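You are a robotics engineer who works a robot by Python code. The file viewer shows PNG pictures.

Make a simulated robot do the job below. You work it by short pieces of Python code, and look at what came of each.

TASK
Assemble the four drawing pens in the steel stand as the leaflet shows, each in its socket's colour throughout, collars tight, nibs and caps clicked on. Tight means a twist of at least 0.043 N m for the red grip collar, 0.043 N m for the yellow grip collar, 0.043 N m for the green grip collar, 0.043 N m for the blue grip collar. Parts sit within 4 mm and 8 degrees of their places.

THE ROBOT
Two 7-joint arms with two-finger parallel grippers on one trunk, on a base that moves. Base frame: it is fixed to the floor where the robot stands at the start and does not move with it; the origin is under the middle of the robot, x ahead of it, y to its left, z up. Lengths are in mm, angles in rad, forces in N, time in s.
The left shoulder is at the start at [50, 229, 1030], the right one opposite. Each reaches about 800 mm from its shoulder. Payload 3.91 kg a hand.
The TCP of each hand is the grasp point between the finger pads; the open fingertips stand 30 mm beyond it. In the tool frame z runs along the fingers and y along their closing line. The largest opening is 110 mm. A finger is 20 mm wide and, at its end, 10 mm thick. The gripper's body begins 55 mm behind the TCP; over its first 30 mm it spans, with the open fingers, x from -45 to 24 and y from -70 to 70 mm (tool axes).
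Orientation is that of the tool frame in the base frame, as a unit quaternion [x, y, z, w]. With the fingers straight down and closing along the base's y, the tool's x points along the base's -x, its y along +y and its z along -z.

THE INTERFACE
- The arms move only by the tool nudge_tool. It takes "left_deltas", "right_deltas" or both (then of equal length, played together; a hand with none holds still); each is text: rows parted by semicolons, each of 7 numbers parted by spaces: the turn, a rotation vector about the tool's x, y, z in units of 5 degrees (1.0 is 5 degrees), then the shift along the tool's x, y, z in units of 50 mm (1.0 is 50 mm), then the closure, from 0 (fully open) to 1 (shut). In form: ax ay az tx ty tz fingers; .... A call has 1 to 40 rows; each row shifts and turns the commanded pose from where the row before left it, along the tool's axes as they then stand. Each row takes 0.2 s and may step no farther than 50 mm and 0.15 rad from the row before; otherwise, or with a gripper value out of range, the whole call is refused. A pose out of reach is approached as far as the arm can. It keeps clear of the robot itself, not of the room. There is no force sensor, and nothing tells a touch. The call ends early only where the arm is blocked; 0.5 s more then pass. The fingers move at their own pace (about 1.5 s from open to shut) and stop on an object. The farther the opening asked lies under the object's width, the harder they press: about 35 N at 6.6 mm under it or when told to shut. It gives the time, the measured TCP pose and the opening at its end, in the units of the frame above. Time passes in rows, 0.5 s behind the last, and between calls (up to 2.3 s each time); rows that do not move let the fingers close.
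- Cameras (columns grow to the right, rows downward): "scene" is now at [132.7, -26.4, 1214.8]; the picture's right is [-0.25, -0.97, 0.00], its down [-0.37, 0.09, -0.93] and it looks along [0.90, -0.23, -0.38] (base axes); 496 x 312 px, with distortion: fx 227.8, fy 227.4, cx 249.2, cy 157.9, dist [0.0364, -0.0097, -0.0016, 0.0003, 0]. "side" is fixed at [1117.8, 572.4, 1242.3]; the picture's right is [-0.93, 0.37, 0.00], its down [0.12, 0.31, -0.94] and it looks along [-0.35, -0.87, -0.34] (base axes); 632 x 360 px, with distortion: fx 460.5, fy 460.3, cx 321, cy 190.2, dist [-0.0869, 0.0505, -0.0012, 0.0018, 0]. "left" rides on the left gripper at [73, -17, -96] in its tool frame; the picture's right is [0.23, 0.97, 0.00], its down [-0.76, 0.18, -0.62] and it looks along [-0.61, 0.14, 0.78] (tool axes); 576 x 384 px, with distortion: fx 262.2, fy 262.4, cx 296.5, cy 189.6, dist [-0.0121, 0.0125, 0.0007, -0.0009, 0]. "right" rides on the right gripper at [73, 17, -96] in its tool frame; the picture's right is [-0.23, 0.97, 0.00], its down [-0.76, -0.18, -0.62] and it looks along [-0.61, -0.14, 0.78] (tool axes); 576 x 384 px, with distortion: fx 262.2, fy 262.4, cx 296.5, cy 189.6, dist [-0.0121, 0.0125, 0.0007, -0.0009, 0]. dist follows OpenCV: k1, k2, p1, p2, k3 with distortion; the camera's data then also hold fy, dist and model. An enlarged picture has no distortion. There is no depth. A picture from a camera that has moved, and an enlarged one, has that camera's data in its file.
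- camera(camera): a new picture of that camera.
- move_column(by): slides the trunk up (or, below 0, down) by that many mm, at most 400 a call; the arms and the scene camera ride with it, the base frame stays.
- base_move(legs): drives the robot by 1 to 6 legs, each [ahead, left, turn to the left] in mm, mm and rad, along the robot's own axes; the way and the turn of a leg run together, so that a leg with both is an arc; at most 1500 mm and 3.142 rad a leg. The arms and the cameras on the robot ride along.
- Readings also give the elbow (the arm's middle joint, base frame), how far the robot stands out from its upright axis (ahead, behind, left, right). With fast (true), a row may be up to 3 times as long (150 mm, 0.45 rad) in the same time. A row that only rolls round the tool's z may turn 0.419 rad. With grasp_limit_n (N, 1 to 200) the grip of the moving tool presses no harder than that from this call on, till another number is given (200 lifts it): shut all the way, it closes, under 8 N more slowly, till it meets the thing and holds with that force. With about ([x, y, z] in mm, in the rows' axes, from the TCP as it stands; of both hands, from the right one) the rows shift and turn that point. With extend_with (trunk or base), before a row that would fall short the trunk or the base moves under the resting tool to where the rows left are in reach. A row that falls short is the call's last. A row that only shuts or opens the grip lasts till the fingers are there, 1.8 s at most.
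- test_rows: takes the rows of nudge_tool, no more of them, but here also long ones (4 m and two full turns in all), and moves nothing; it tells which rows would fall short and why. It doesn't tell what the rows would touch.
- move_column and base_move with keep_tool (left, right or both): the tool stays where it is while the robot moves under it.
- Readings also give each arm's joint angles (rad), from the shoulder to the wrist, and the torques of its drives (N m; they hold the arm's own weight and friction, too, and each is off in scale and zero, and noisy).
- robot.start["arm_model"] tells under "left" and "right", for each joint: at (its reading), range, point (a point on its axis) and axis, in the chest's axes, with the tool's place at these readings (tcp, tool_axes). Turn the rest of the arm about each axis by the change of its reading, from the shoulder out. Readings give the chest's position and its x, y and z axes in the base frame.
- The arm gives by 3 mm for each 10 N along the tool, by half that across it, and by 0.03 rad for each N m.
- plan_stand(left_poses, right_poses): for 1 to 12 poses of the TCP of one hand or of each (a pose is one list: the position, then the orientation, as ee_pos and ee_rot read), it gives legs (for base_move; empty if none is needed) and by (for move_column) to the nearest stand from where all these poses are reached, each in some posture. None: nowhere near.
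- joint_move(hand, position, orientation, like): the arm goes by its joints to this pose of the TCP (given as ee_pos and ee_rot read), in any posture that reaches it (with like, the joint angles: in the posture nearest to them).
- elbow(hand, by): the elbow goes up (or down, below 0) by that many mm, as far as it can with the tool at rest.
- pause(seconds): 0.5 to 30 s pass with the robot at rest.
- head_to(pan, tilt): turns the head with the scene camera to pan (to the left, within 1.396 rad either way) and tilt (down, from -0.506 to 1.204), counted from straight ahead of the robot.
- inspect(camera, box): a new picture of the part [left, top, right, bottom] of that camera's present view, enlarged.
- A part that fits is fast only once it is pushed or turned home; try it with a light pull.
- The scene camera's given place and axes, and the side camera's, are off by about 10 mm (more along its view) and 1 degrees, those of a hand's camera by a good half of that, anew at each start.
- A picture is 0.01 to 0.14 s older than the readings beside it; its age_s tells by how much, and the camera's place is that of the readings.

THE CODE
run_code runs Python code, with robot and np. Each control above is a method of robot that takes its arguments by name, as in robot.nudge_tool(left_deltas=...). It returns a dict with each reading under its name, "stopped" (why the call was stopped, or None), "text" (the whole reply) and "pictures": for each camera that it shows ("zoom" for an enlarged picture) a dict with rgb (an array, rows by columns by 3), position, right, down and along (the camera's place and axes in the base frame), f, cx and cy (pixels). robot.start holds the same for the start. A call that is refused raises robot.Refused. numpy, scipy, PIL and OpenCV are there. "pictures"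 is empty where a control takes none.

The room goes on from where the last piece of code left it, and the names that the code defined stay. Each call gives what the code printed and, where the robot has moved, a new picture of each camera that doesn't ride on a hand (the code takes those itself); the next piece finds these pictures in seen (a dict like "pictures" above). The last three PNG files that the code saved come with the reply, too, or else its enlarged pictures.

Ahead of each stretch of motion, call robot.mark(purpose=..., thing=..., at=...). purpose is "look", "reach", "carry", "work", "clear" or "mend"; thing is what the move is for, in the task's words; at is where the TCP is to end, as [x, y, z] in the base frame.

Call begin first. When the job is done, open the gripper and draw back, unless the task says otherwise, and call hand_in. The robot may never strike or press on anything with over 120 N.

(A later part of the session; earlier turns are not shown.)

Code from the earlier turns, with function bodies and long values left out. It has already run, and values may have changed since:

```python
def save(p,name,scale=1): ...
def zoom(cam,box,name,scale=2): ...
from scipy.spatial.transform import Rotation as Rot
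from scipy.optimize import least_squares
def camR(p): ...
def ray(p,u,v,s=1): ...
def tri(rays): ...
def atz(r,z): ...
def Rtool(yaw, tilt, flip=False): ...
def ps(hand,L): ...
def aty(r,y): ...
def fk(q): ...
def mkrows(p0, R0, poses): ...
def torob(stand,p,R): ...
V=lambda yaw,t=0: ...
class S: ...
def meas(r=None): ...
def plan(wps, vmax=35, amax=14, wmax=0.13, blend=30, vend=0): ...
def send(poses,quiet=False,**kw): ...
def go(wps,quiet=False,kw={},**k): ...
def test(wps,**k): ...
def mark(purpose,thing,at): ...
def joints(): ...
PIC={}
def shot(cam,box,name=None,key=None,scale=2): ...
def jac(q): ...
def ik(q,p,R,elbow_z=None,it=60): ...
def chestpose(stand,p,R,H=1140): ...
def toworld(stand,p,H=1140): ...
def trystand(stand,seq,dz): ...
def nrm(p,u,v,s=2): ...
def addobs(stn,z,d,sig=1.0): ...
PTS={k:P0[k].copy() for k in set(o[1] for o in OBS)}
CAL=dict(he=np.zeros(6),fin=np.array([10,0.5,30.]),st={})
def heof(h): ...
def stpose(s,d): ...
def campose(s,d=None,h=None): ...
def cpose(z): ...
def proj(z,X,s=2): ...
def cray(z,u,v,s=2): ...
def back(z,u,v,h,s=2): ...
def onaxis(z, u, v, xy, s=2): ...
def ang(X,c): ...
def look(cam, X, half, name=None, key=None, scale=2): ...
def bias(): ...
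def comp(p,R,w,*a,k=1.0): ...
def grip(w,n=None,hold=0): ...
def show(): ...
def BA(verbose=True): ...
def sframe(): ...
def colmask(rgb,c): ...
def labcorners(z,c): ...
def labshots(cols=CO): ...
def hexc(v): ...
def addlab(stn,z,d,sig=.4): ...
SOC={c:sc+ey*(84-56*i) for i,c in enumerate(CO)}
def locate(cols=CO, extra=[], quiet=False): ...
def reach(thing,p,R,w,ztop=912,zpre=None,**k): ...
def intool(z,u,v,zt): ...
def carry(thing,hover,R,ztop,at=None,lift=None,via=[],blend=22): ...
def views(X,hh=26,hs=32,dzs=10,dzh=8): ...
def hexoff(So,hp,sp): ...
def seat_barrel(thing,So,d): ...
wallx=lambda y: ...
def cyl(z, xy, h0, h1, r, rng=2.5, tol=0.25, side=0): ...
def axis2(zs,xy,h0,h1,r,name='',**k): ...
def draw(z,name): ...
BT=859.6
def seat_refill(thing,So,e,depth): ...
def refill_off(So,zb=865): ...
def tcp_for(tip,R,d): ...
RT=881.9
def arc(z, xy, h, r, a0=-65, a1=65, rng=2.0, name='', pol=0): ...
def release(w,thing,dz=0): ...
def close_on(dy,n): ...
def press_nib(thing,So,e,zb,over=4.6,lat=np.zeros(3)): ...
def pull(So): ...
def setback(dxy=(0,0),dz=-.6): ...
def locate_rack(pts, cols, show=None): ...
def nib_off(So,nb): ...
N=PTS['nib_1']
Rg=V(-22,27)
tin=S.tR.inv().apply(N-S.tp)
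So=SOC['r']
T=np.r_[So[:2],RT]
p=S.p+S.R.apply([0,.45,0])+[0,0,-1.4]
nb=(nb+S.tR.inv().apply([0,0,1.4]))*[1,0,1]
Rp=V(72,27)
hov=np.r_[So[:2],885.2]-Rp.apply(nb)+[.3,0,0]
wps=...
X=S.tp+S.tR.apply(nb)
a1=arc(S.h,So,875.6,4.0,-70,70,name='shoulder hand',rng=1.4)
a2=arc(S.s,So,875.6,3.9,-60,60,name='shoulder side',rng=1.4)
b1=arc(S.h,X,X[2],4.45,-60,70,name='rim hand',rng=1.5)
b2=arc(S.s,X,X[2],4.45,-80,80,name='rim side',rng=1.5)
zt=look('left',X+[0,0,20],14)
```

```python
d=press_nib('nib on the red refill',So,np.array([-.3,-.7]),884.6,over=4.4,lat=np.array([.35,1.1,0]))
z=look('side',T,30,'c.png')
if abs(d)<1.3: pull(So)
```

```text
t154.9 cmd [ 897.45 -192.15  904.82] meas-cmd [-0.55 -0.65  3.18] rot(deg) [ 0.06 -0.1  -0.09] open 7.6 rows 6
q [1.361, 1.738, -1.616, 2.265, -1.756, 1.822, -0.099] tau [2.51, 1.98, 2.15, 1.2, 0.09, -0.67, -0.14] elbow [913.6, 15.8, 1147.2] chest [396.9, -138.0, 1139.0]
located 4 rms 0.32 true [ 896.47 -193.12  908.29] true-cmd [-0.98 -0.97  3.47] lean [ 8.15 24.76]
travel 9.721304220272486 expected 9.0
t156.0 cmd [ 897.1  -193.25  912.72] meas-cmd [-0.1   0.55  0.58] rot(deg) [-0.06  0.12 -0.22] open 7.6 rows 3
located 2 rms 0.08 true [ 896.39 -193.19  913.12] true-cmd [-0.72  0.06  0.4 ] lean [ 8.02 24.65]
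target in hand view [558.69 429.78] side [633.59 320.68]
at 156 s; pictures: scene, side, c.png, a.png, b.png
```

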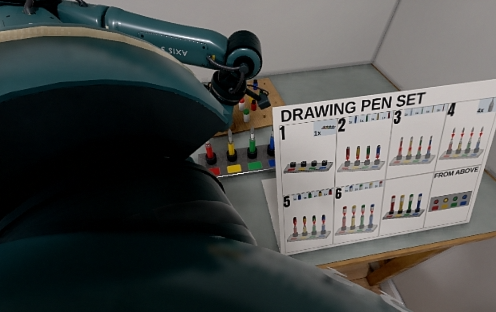

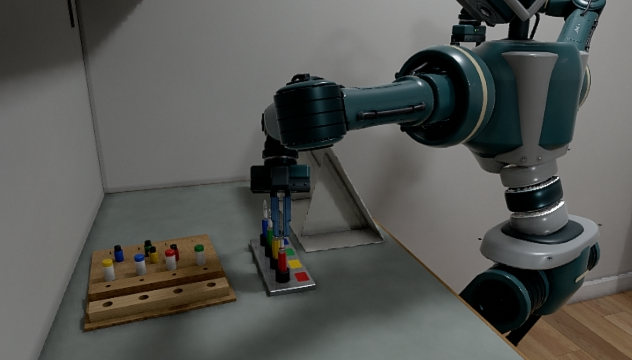

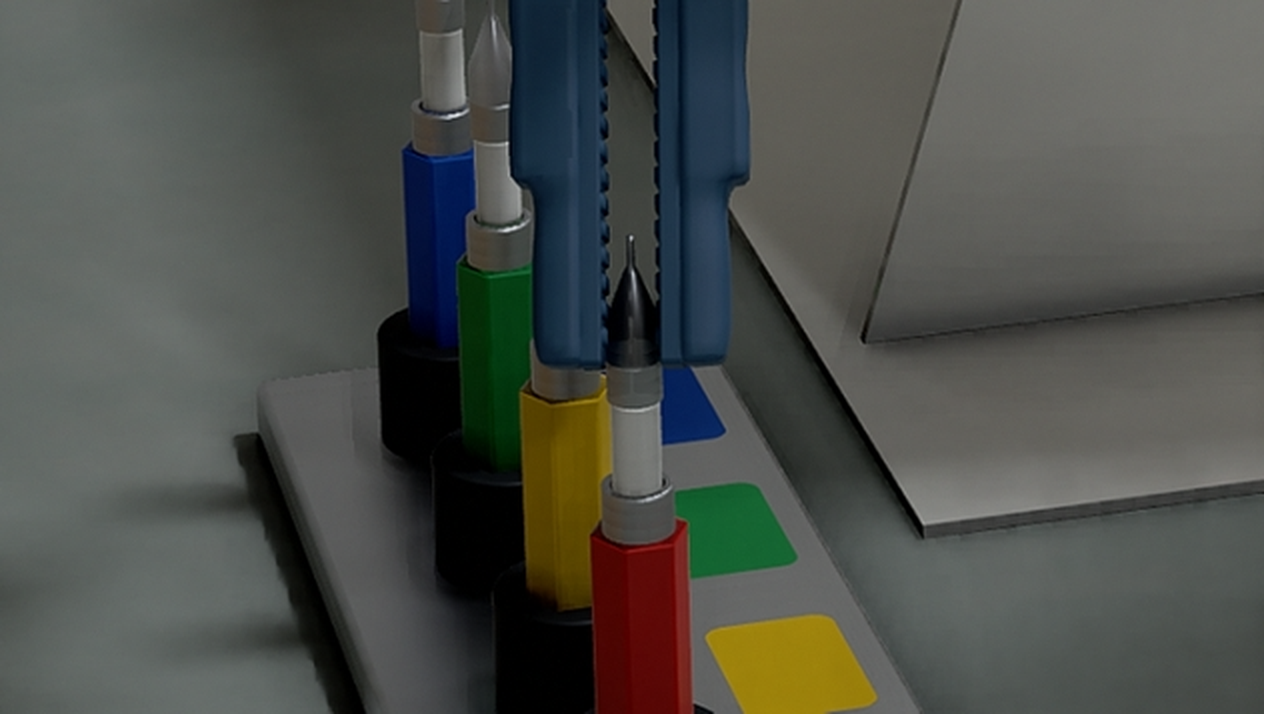

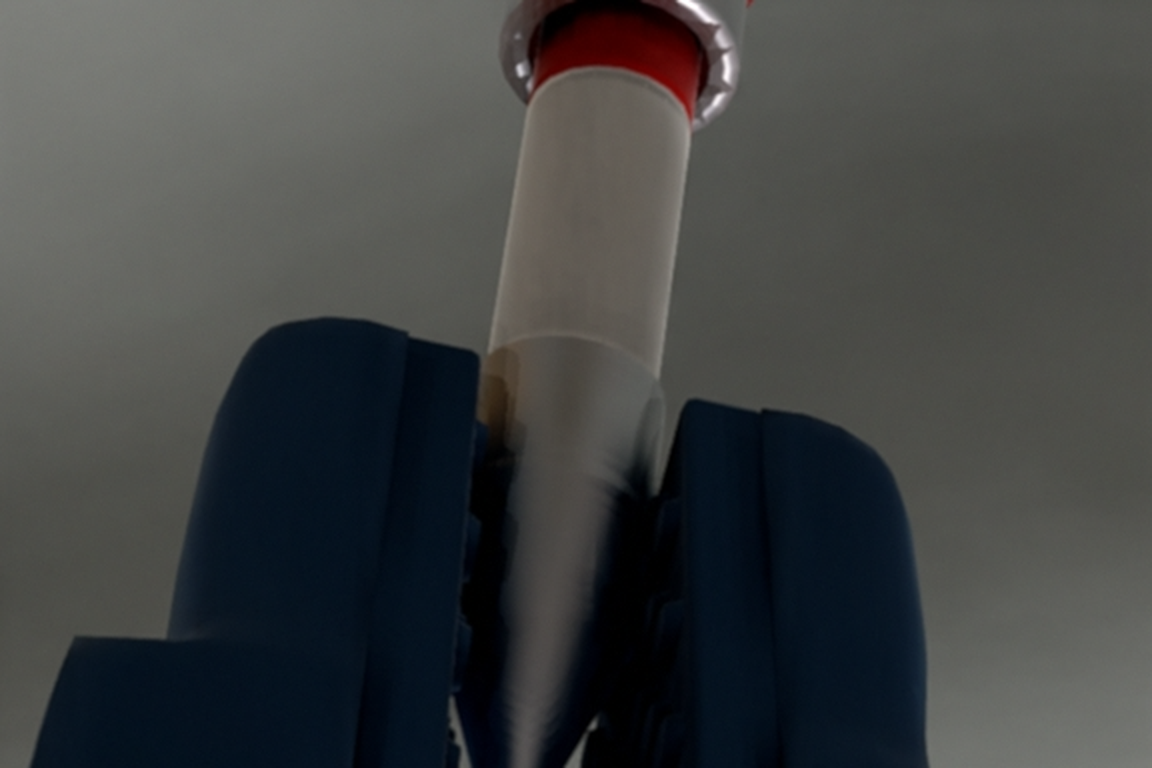

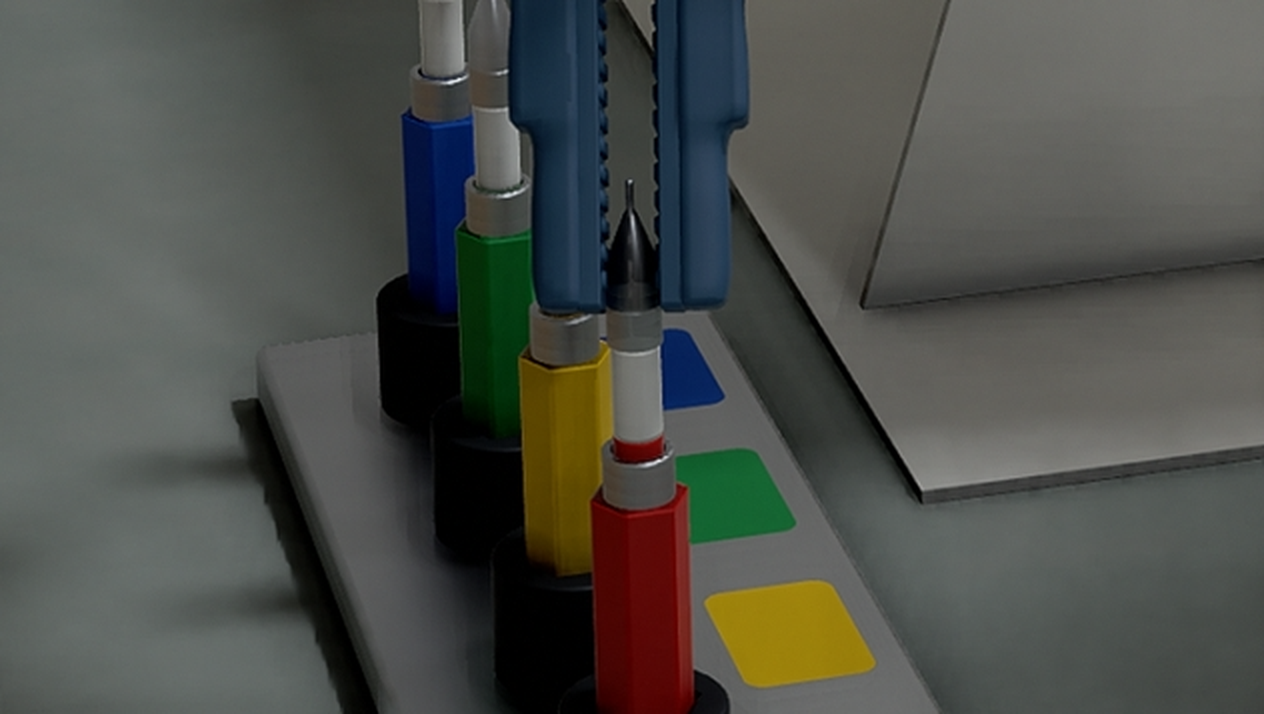

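```python
K=PTS['col_r']; print(K,PTS['cap_r'],PTS['col_y'])
Rg=V(125); pg=np.array([K[0]+1,K[1]+1,797+30])
wps=[(np.r_[S.p[:2],950],S.R,28,20),([1000,-265,935],V(105,8),28,30),(np.r_[pg[:2],905],Rg,28,24),(np.r_[pg[:2],872],Rg,28,14)]
t=test(wps+[(pg,Rg,28,14)],blend=22); print(t); assert 'every' in t
setback((.4,-.3),-.9); release(22,'nib')
mark('reach','red grip collar',pg)
wps[0]=(np.r_[S.p[:2],950],S.R,22,20)
go(wps,blend=22); joints()
S.h=look('left',K+[0,0,-10],34,'a.png'); print(proj(S.h,K))
S.s=look('side',K+[0,0,10],60,'b.png')
z=look('side',SOC['y']+[0,0,65],30,'c.png','O_side')
```

```text
[1090.76 -353.9   821.6 ] [1100.72 -314.59  828.34] [1134.35 -357.9   821.61]
every row is in reach
t161.2 cmd [1091.76 -352.9   872.  ] meas-cmd [-2.16 -0.5  -0.2 ] rot(deg) [-0.1   0.05  0.08] open 27.6 rows 17
q [1.433, 1.349, -1.663, 1.211, -1.517, 1.347, 0.147] tau [10.49, 2.66, 5.52, 1.04, 0.0, -0.25, -0.11] elbow [942.9, -99.3, 1127.9] chest [398.3, -137.4, 1140.1]
[572.87 435.98]
at 161 s; pictures: scene, side, a.png, b.png, c.png
```

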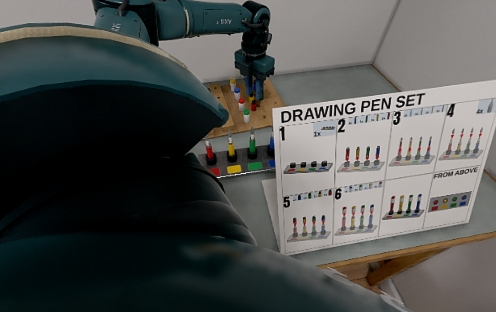

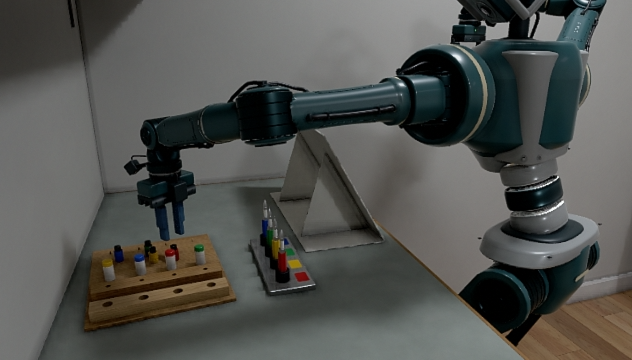

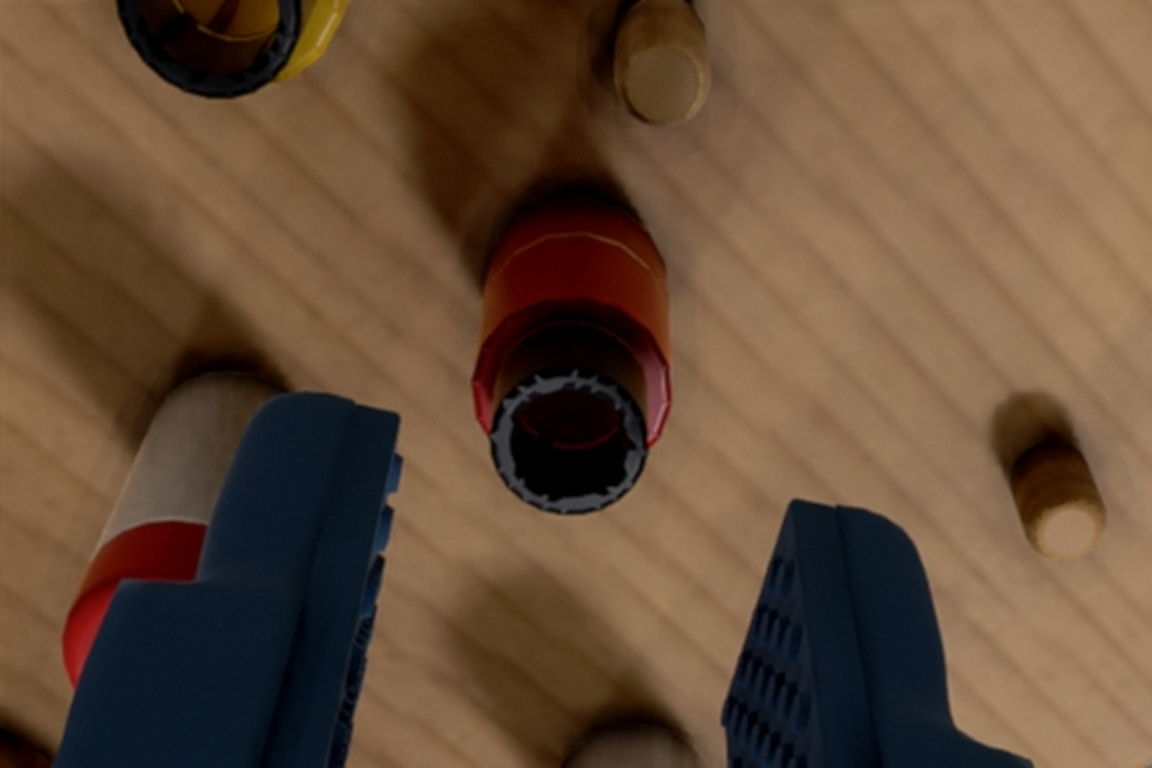

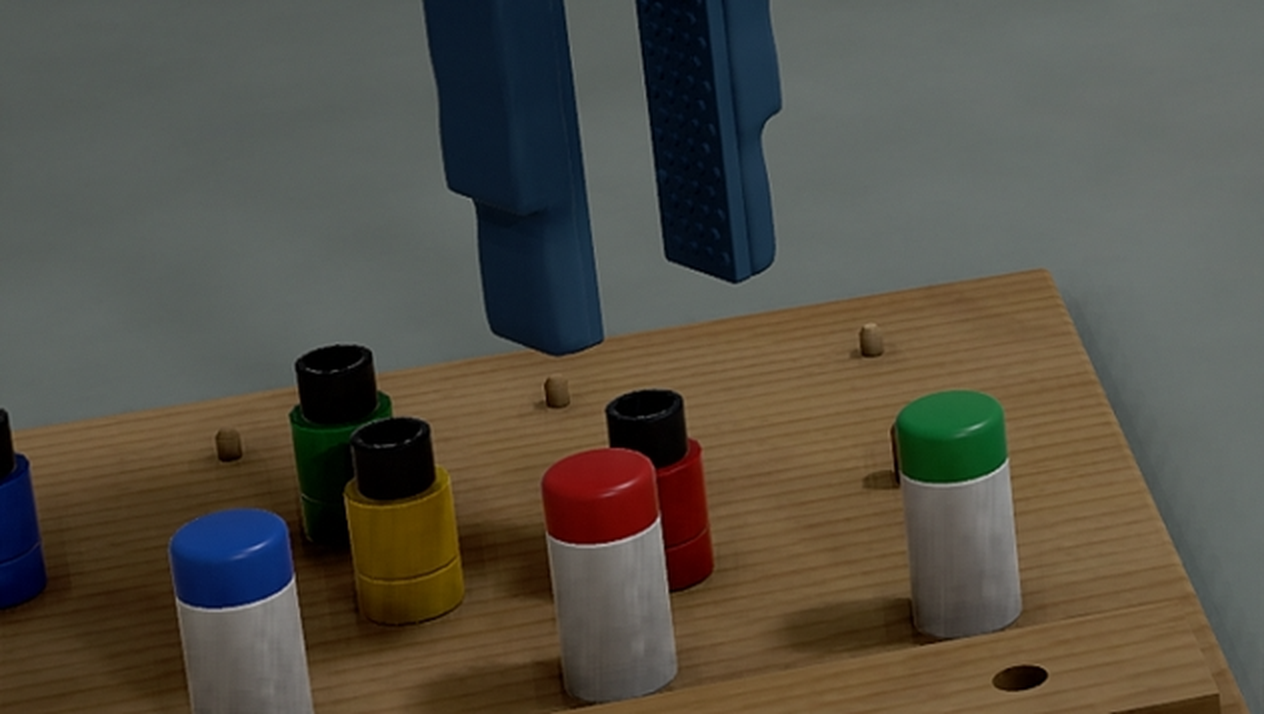

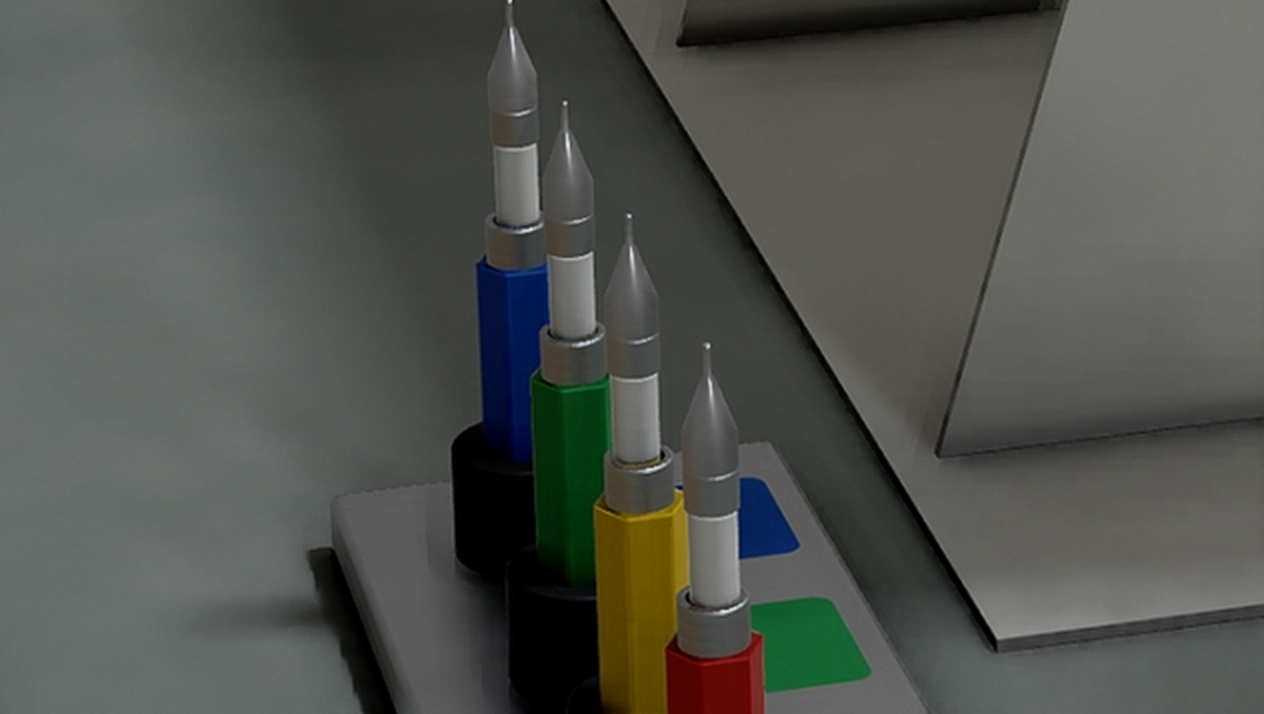

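```python
print('red nib tip',onaxis(PIC['O_side'],707,343,SOC['r']))
def fix(hand,side=[]):
    # true tool position from known world points in the hand view and pad corners (sx,sy) in the side view
    p0,R0=meas();t,Rc=heof(CAL['he']);w=S.last['left_opening']/2+CAL['fin'][1]
    def res(d):
        R=Rot.from_rotvec(d[3:]/200)*R0;p=p0+d[:3];C=p+R.apply(t);M=(R*Rc).as_matrix();r=[]
        for z,X,uv in hand: c=M.T@(X-C);r+=list((c[:2]/c[2]-nrm(z,*uv))/.001)
        for z,sx,sy,uv in side: r+=list((proj(z,p+R.apply([sx*9.9,sy*w,29.85]))-uv)/1.5)
        return np.r_[r,d/[1.2,1.2,.8,.3,.3,.3]]
    s=least_squares(res,np.zeros(6),loss='soft_l1');d=s.x
    S.tp,S.tR=p0+d[:3],Rot.from_rotvec(d[3:]/200)*R0
    print('fixed: true-cmd',S.tp-S.p,'res',s.fun[:-6])
print([(sx,sy,proj(S.s,S.p+S.R.apply([sx*9.9,sy*14.7,29.85]))) for sx in(1,-1) for sy in (1,-1)])
fix([(S.h,K,(569,441))],[(S.s,1,1,(665,260)),(S.s,-1,1,(735,283))])
p=np.r_[K[:2],827]-(S.tp-S.p)
go([(np.r_[p[:2],S.p[2]-8],Rg,28,10),(p,Rg,28,12)],amax=6,blend=3); joints()
S.h=look('left',K+[0,0,-12],26,'a.png'); print(proj(S.h,K))
S.s=look('side',K+[0,0,-10],40,'b.png')
```

```text
red nib tip (np.float64(903.87), 0.32)
[(1, 1, array([657.36, 263.32])), (1, -1, array([524.12, 319.59])), (-1, 1, array([729.72, 288.45])), (-1, -1, array([596.78, 345.97]))]
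fixed: true-cmd [-1.67 -1.19  0.19] res [ 0.99  0.91  0.78 -1.16  2.43  0.22]
t162.7 cmd [1092.43 -352.72  826.81] meas-cmd [-1.73 -0.68  0.19] rot(deg) [-0.2   0.11 -0.03] open 27.6 rows 6
q [1.332, 1.307, -1.684, 1.154, -1.484, 1.23, 0.122] tau [10.59, 4.27, 4.89, 0.78, 0.0, -0.24, -0.1] elbow [941.5, -111.9, 1115.7] chest [398.2, -137.4, 1140.1]
[571.1  488.22]
at 163 s; pictures: scene, side, a.png, b.png
```

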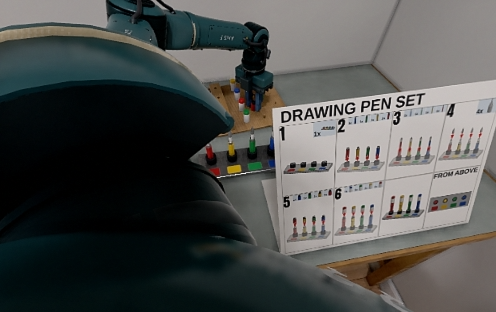

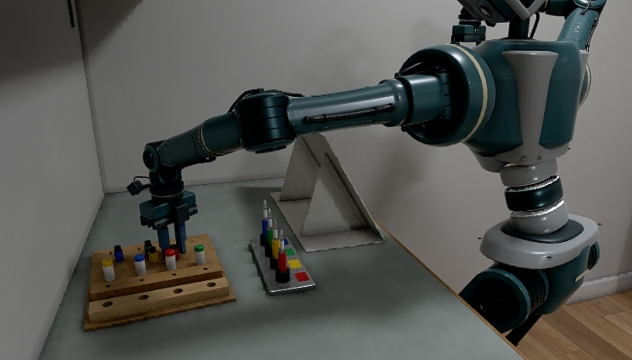

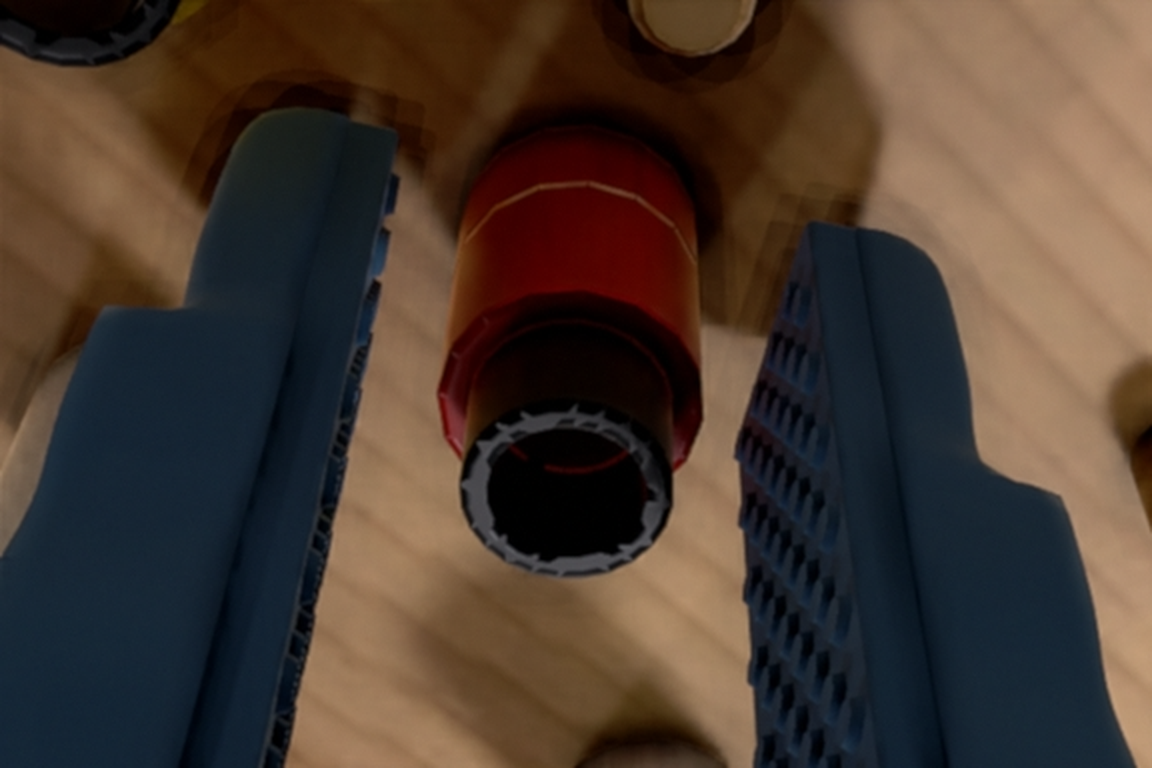

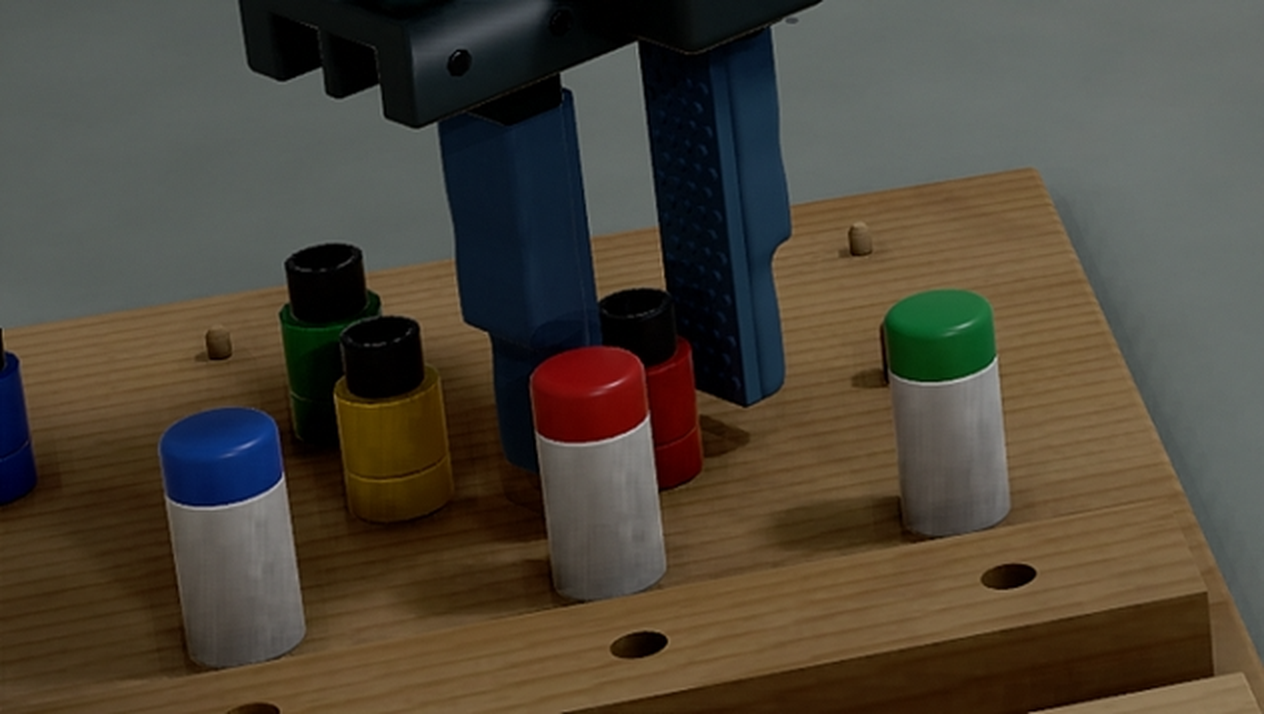

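```python
fix([(S.h,K,(566.5,485.5))],[(S.s,-1,1,(745,407))])
kt=S.tR.inv().apply(K-S.tp); print('collar top in tool',kt)
grip(0,10)
PIC['colr_in']=look('left',K+[0,0,-12],26,'c.png')
So=SOC['r'];Rp=V(262)
hov=np.r_[So[:2],907.5+34+kt[2]]-Rp.apply([kt[0],0,0])+[.5,0,0]
mark('carry','red grip collar',hov-[0,0,54])
wps=[(np.r_[S.p[:2],900],S.R,0,18),([1000,-275,955],V(190),0,30),(np.r_[hov[:2],958],Rp,0,25),(hov,Rp,0,10)]
t=test(wps,blend=22,wmax=.145);print(t); assert 'every' in t
go(wps,blend=22,wmax=.145); joints()
views(np.r_[So[:2],904],hh=26,hs=30,dzs=-8,dzh=4)
```

```text
fixed: true-cmd [-1.82 -0.94  0.54] res [ 0.39  0.39  2.1  -0.48]
collar top in tool [ 0.28 -0.01  5.75]
t163.9 cmd [1092.43 -352.72  826.81] meas-cmd [-1.73 -0.48  0.19] rot(deg) [-0.2   0.11 -0.03] open 17.5 rows 1
every row is in reach
t168.8 cmd [ 900.05 -184.72  947.25] meas-cmd [-1.15 -1.58 -1.15] rot(deg) [-0.15  0.17 -0.44] open 17.5 rows 23
q [1.573, 2.124, -1.585, 2.332, -1.578, 1.56, 2.88] tau [1.04, 1.22, 4.75, 1.38, 0.01, -0.18, -0.2] elbow [844.2, 111.4, 1139.7] chest [398.2, -137.4, 1140.1]
located 5 rms 0.43 true [ 899.09 -184.45  946.6 ] true-cmd [-0.97  0.27 -0.65] lean [-0.17 -0.14]
target in hand view [573.59 377.14] side [633.45 309.5 ]
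at 169 s; pictures: scene, side, c.png, a.png, b.png
```

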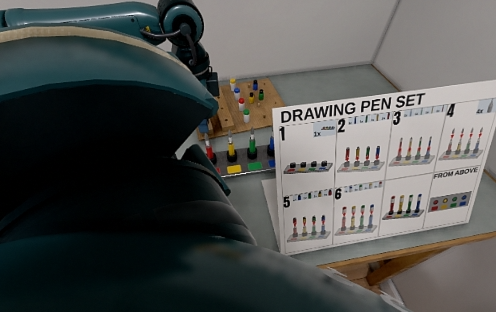

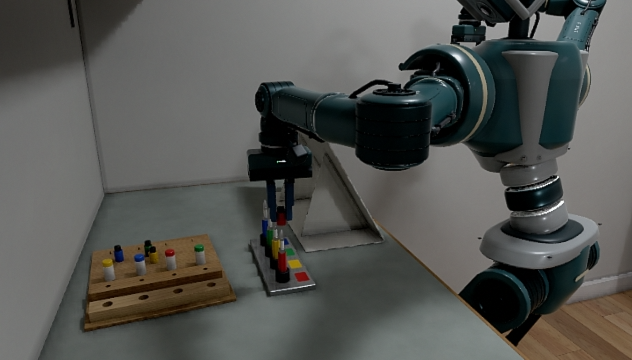

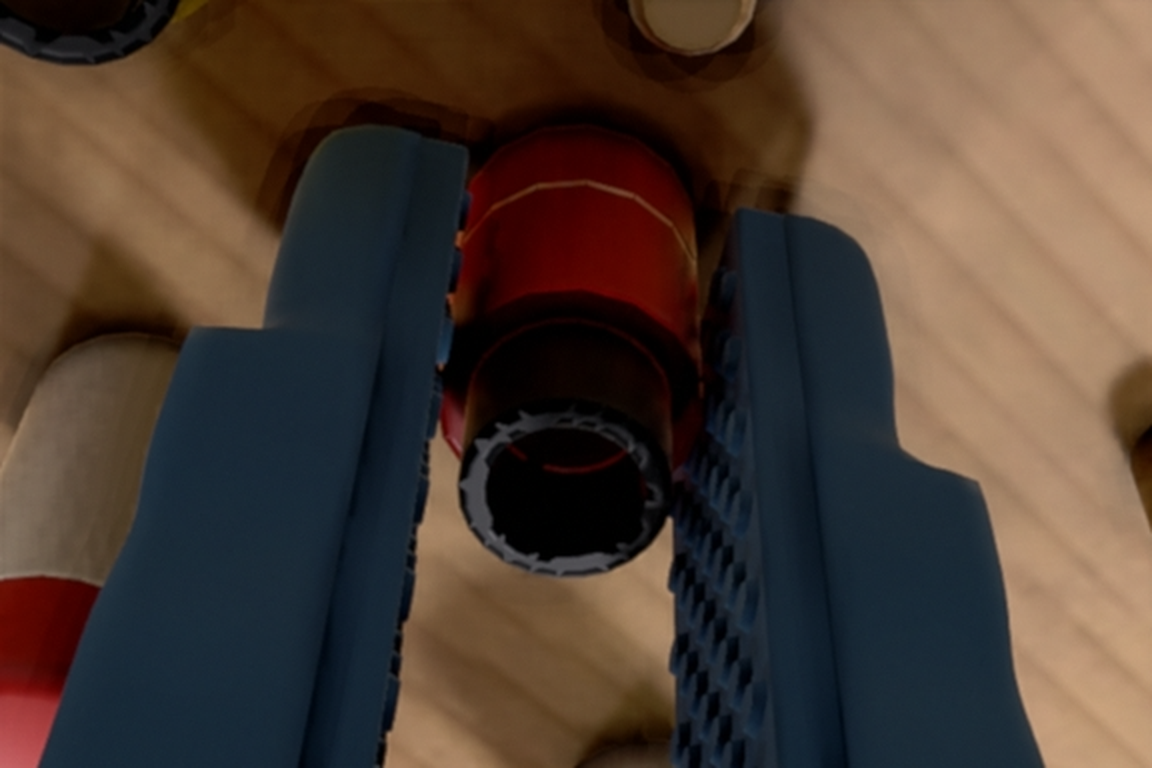

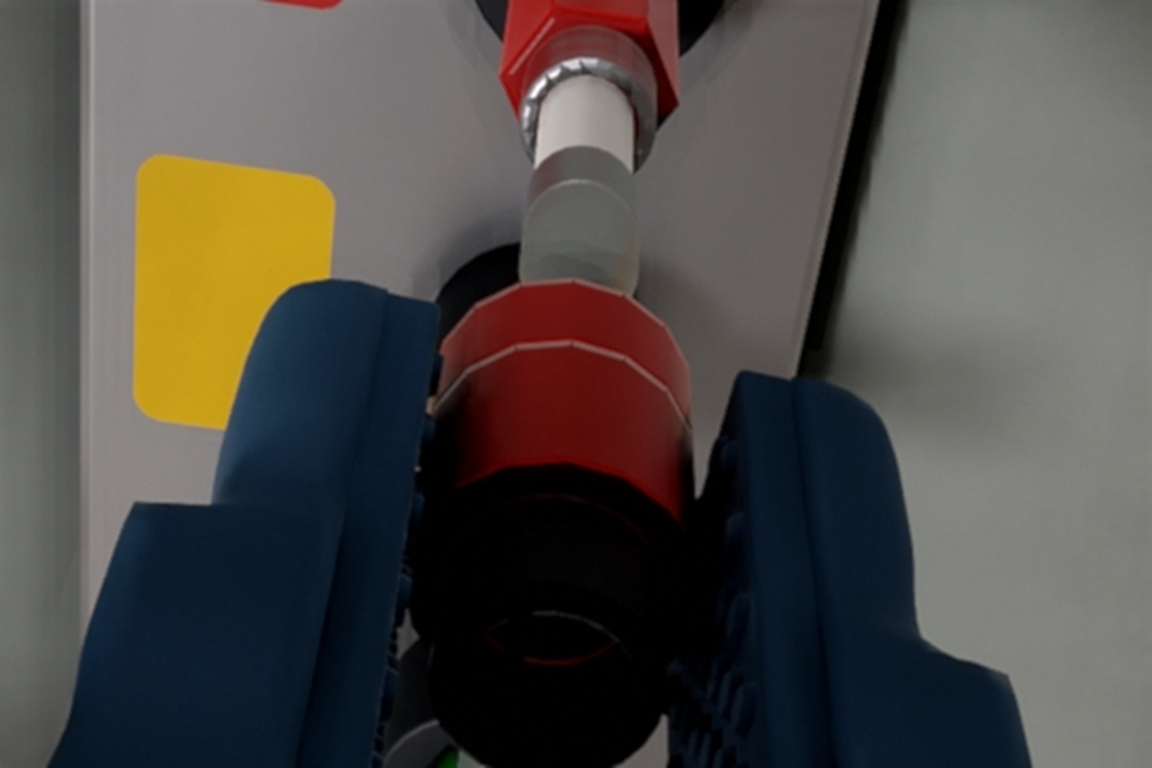

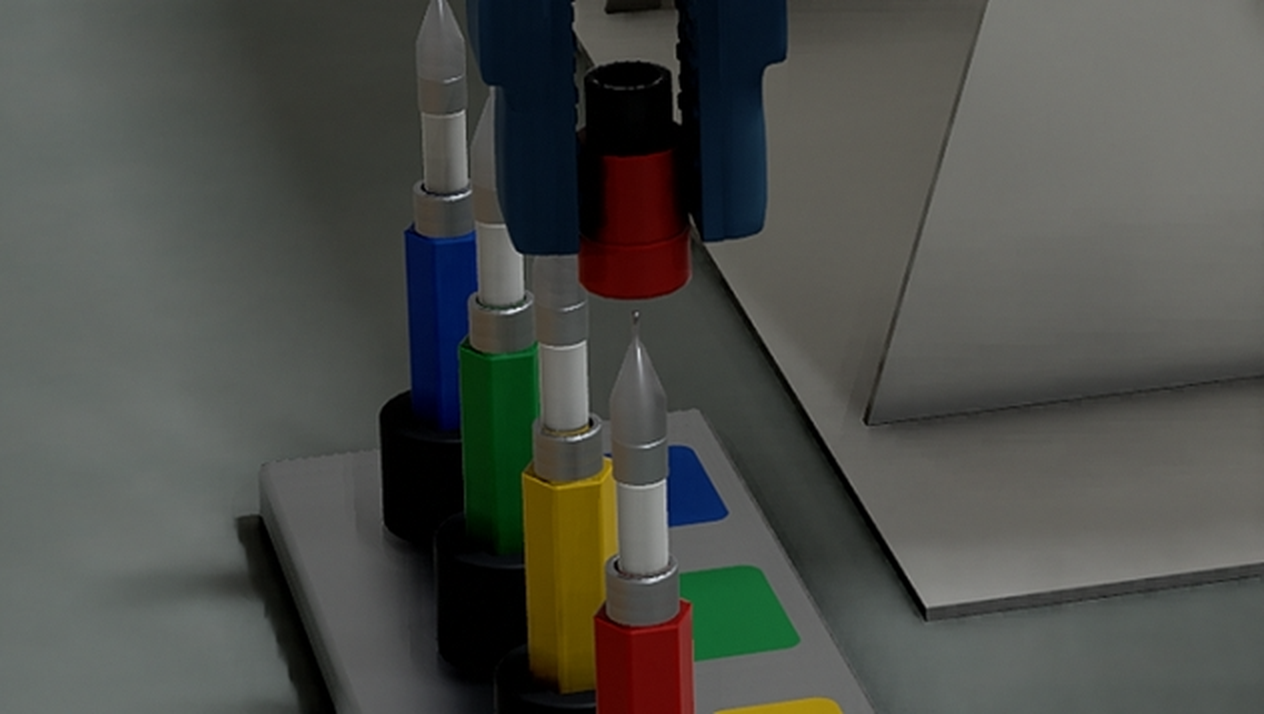

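```python
def collar_off(So,kb):
    S.h['marks']=[];S.s['marks']=[]
    X=S.tp+S.tR.apply(kb);print('collar bottom by tool',X-np.r_[So[:2],0])
    zn=look('left',np.r_[So[:2],862],16);zn['pose']=S.cam
    a=arc(zn,So,851.7,6.0,-60,60,name='neck foot',rng=1.5)
    n1=cyl(zn,So,BT-6,BT-1,5.95,tol=.08);n2=cyl(S.s,So,BT-6,BT-1,5.95,tol=.08)
    b=arc(S.h,X,X[2],8.9,-55,55,name='collar rim',rng=1.5)
    c2=cyl(S.s,So,X[2]+1.5,X[2]+7,8.9,tol=.12)
    print('neck laterals hand/side',n1[4],n2[4],'collar lateral side',c2[4],'rim-neck',b-a,'side lateral of that',c2[0]@(b-a),'seen',c2[4]-n2[4])
    draw(S.h,'a.png');draw(S.s,'b.png');draw(zn,'c.png');return a,b,X
kb=kt+[0,0,34]
a,b,X=collar_off(So,kb)
print('collar top by side',onaxis(S.s,628,77,X))
```

```text
collar bottom by tool [ -0.59   0.17 906.84]
neck foot arc-ref [0.02 0.23] edge 12.4
collar rim arc-ref [-0.48 -0.51] edge 13.6
neck laterals hand/side -0.019999999999997797 -0.05999999999999783 collar lateral side 0.5000000000000027 rim-neck [-1.09 -0.57] side lateral of that 0.8916639547237852 seen 0.5600000000000005
collar top by side (np.float64(943.16), -0.4)
at 169 s; pictures: a.png, b.png, c.png
```

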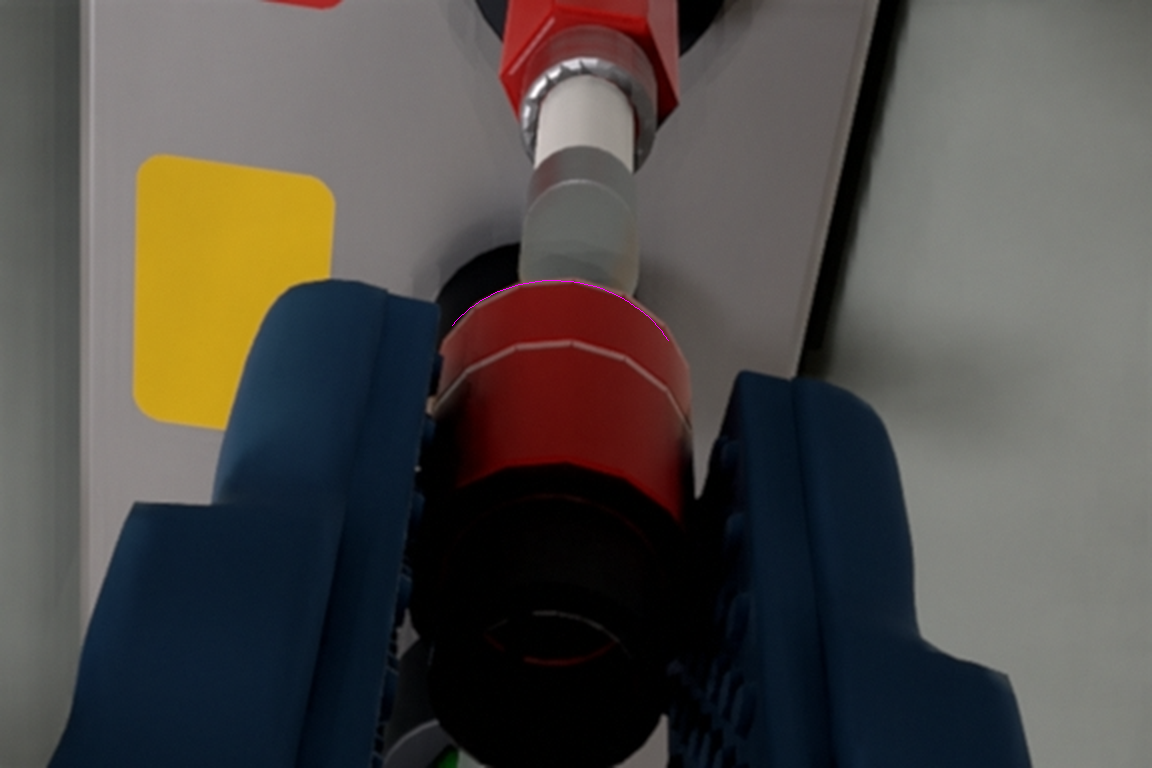

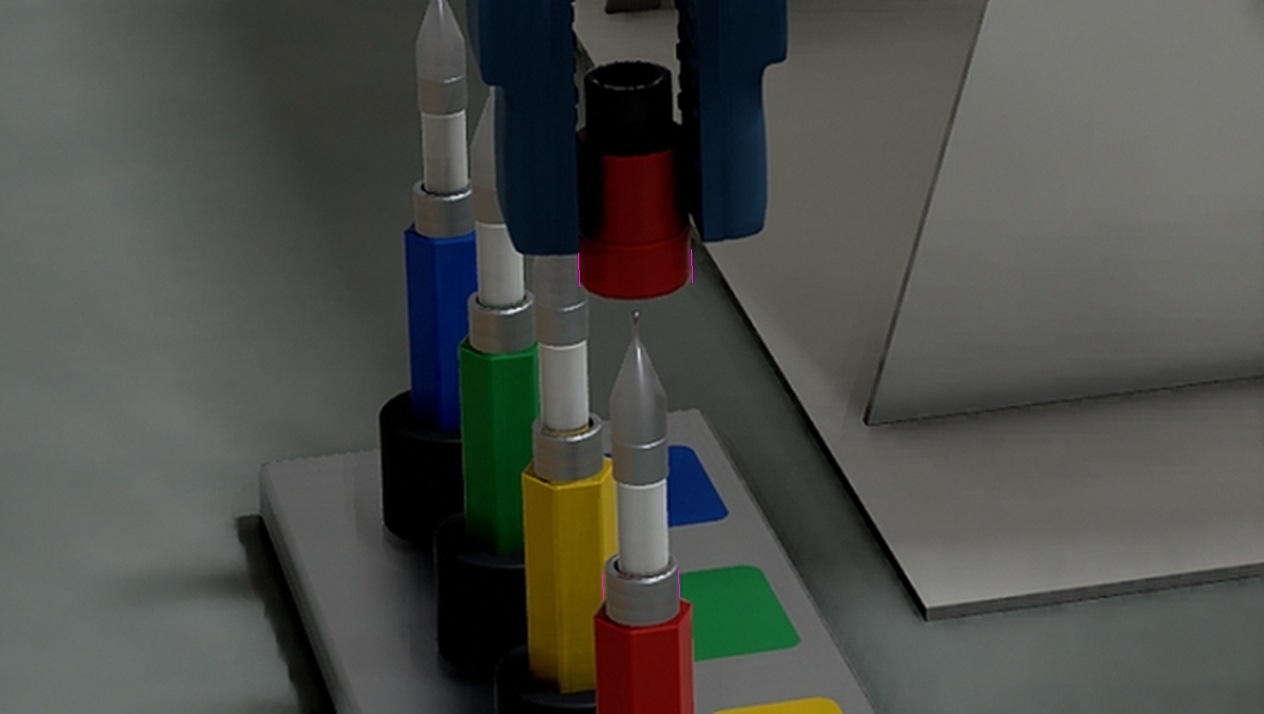

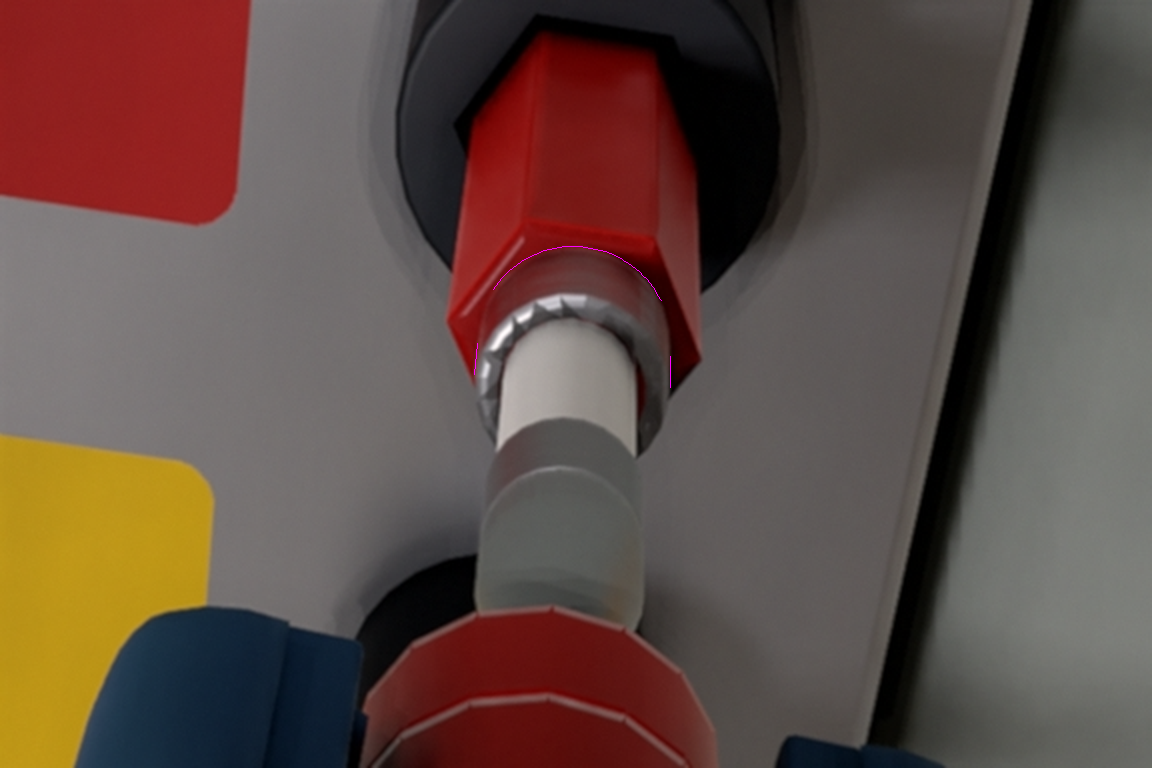

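```python
import inspect as _i
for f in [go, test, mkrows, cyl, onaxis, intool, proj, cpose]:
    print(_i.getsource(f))
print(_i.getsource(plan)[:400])
views(np.r_[So[:2],900.],hh=40,hs=60,dzs=0,dzh=0)
joints()
```

```text
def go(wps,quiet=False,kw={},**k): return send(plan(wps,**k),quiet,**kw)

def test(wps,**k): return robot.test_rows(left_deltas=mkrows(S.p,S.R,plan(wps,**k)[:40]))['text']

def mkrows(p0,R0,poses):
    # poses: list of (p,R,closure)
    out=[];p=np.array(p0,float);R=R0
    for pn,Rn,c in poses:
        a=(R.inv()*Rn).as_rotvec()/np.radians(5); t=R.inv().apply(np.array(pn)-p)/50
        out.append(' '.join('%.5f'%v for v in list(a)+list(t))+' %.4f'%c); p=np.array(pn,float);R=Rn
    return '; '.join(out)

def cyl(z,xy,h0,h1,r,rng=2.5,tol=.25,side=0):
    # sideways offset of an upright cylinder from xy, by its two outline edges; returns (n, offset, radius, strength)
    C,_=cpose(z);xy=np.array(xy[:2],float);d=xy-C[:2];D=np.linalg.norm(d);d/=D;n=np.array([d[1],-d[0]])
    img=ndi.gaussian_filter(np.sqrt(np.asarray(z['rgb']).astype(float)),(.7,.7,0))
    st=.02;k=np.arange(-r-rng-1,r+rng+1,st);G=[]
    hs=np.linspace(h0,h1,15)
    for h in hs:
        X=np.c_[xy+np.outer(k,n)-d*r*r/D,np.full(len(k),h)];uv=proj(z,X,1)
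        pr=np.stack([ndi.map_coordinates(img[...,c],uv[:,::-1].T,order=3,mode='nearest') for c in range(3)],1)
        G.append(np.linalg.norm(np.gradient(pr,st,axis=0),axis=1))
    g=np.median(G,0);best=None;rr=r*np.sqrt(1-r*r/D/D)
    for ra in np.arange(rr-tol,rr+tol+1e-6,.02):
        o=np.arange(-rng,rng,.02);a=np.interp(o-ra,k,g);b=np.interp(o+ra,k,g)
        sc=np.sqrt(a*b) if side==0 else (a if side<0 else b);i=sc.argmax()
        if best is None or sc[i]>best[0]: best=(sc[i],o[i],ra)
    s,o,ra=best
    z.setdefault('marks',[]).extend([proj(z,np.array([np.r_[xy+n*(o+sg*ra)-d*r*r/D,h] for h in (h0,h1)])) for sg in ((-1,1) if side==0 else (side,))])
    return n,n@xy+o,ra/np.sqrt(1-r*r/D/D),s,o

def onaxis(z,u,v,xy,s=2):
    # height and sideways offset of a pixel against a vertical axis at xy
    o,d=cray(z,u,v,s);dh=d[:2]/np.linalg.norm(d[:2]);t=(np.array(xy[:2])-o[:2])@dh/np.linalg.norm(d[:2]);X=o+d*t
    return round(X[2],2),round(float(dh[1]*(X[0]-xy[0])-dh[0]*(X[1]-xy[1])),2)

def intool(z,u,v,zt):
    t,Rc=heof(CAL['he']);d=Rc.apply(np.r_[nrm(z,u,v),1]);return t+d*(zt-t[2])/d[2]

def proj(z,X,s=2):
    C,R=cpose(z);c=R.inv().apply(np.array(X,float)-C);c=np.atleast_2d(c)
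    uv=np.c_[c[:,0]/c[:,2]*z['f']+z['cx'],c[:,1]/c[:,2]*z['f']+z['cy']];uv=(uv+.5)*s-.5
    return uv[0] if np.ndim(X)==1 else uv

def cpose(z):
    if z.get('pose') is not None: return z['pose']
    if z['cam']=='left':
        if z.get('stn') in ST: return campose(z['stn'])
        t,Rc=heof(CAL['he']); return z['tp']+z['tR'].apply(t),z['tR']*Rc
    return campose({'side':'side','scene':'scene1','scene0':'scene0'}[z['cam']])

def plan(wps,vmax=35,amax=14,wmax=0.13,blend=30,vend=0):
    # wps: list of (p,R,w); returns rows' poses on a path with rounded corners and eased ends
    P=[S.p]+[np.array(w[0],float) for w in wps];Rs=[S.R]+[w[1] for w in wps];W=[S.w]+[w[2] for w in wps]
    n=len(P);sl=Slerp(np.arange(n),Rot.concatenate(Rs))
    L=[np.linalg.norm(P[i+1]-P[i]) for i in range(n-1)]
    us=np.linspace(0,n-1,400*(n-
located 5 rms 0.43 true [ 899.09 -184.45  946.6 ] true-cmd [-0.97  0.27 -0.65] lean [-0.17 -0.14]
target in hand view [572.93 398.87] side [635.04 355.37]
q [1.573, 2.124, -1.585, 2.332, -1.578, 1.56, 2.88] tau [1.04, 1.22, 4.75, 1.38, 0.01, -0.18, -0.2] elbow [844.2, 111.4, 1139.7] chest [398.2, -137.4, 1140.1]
at 169 s; pictures: a.png, b.png
```

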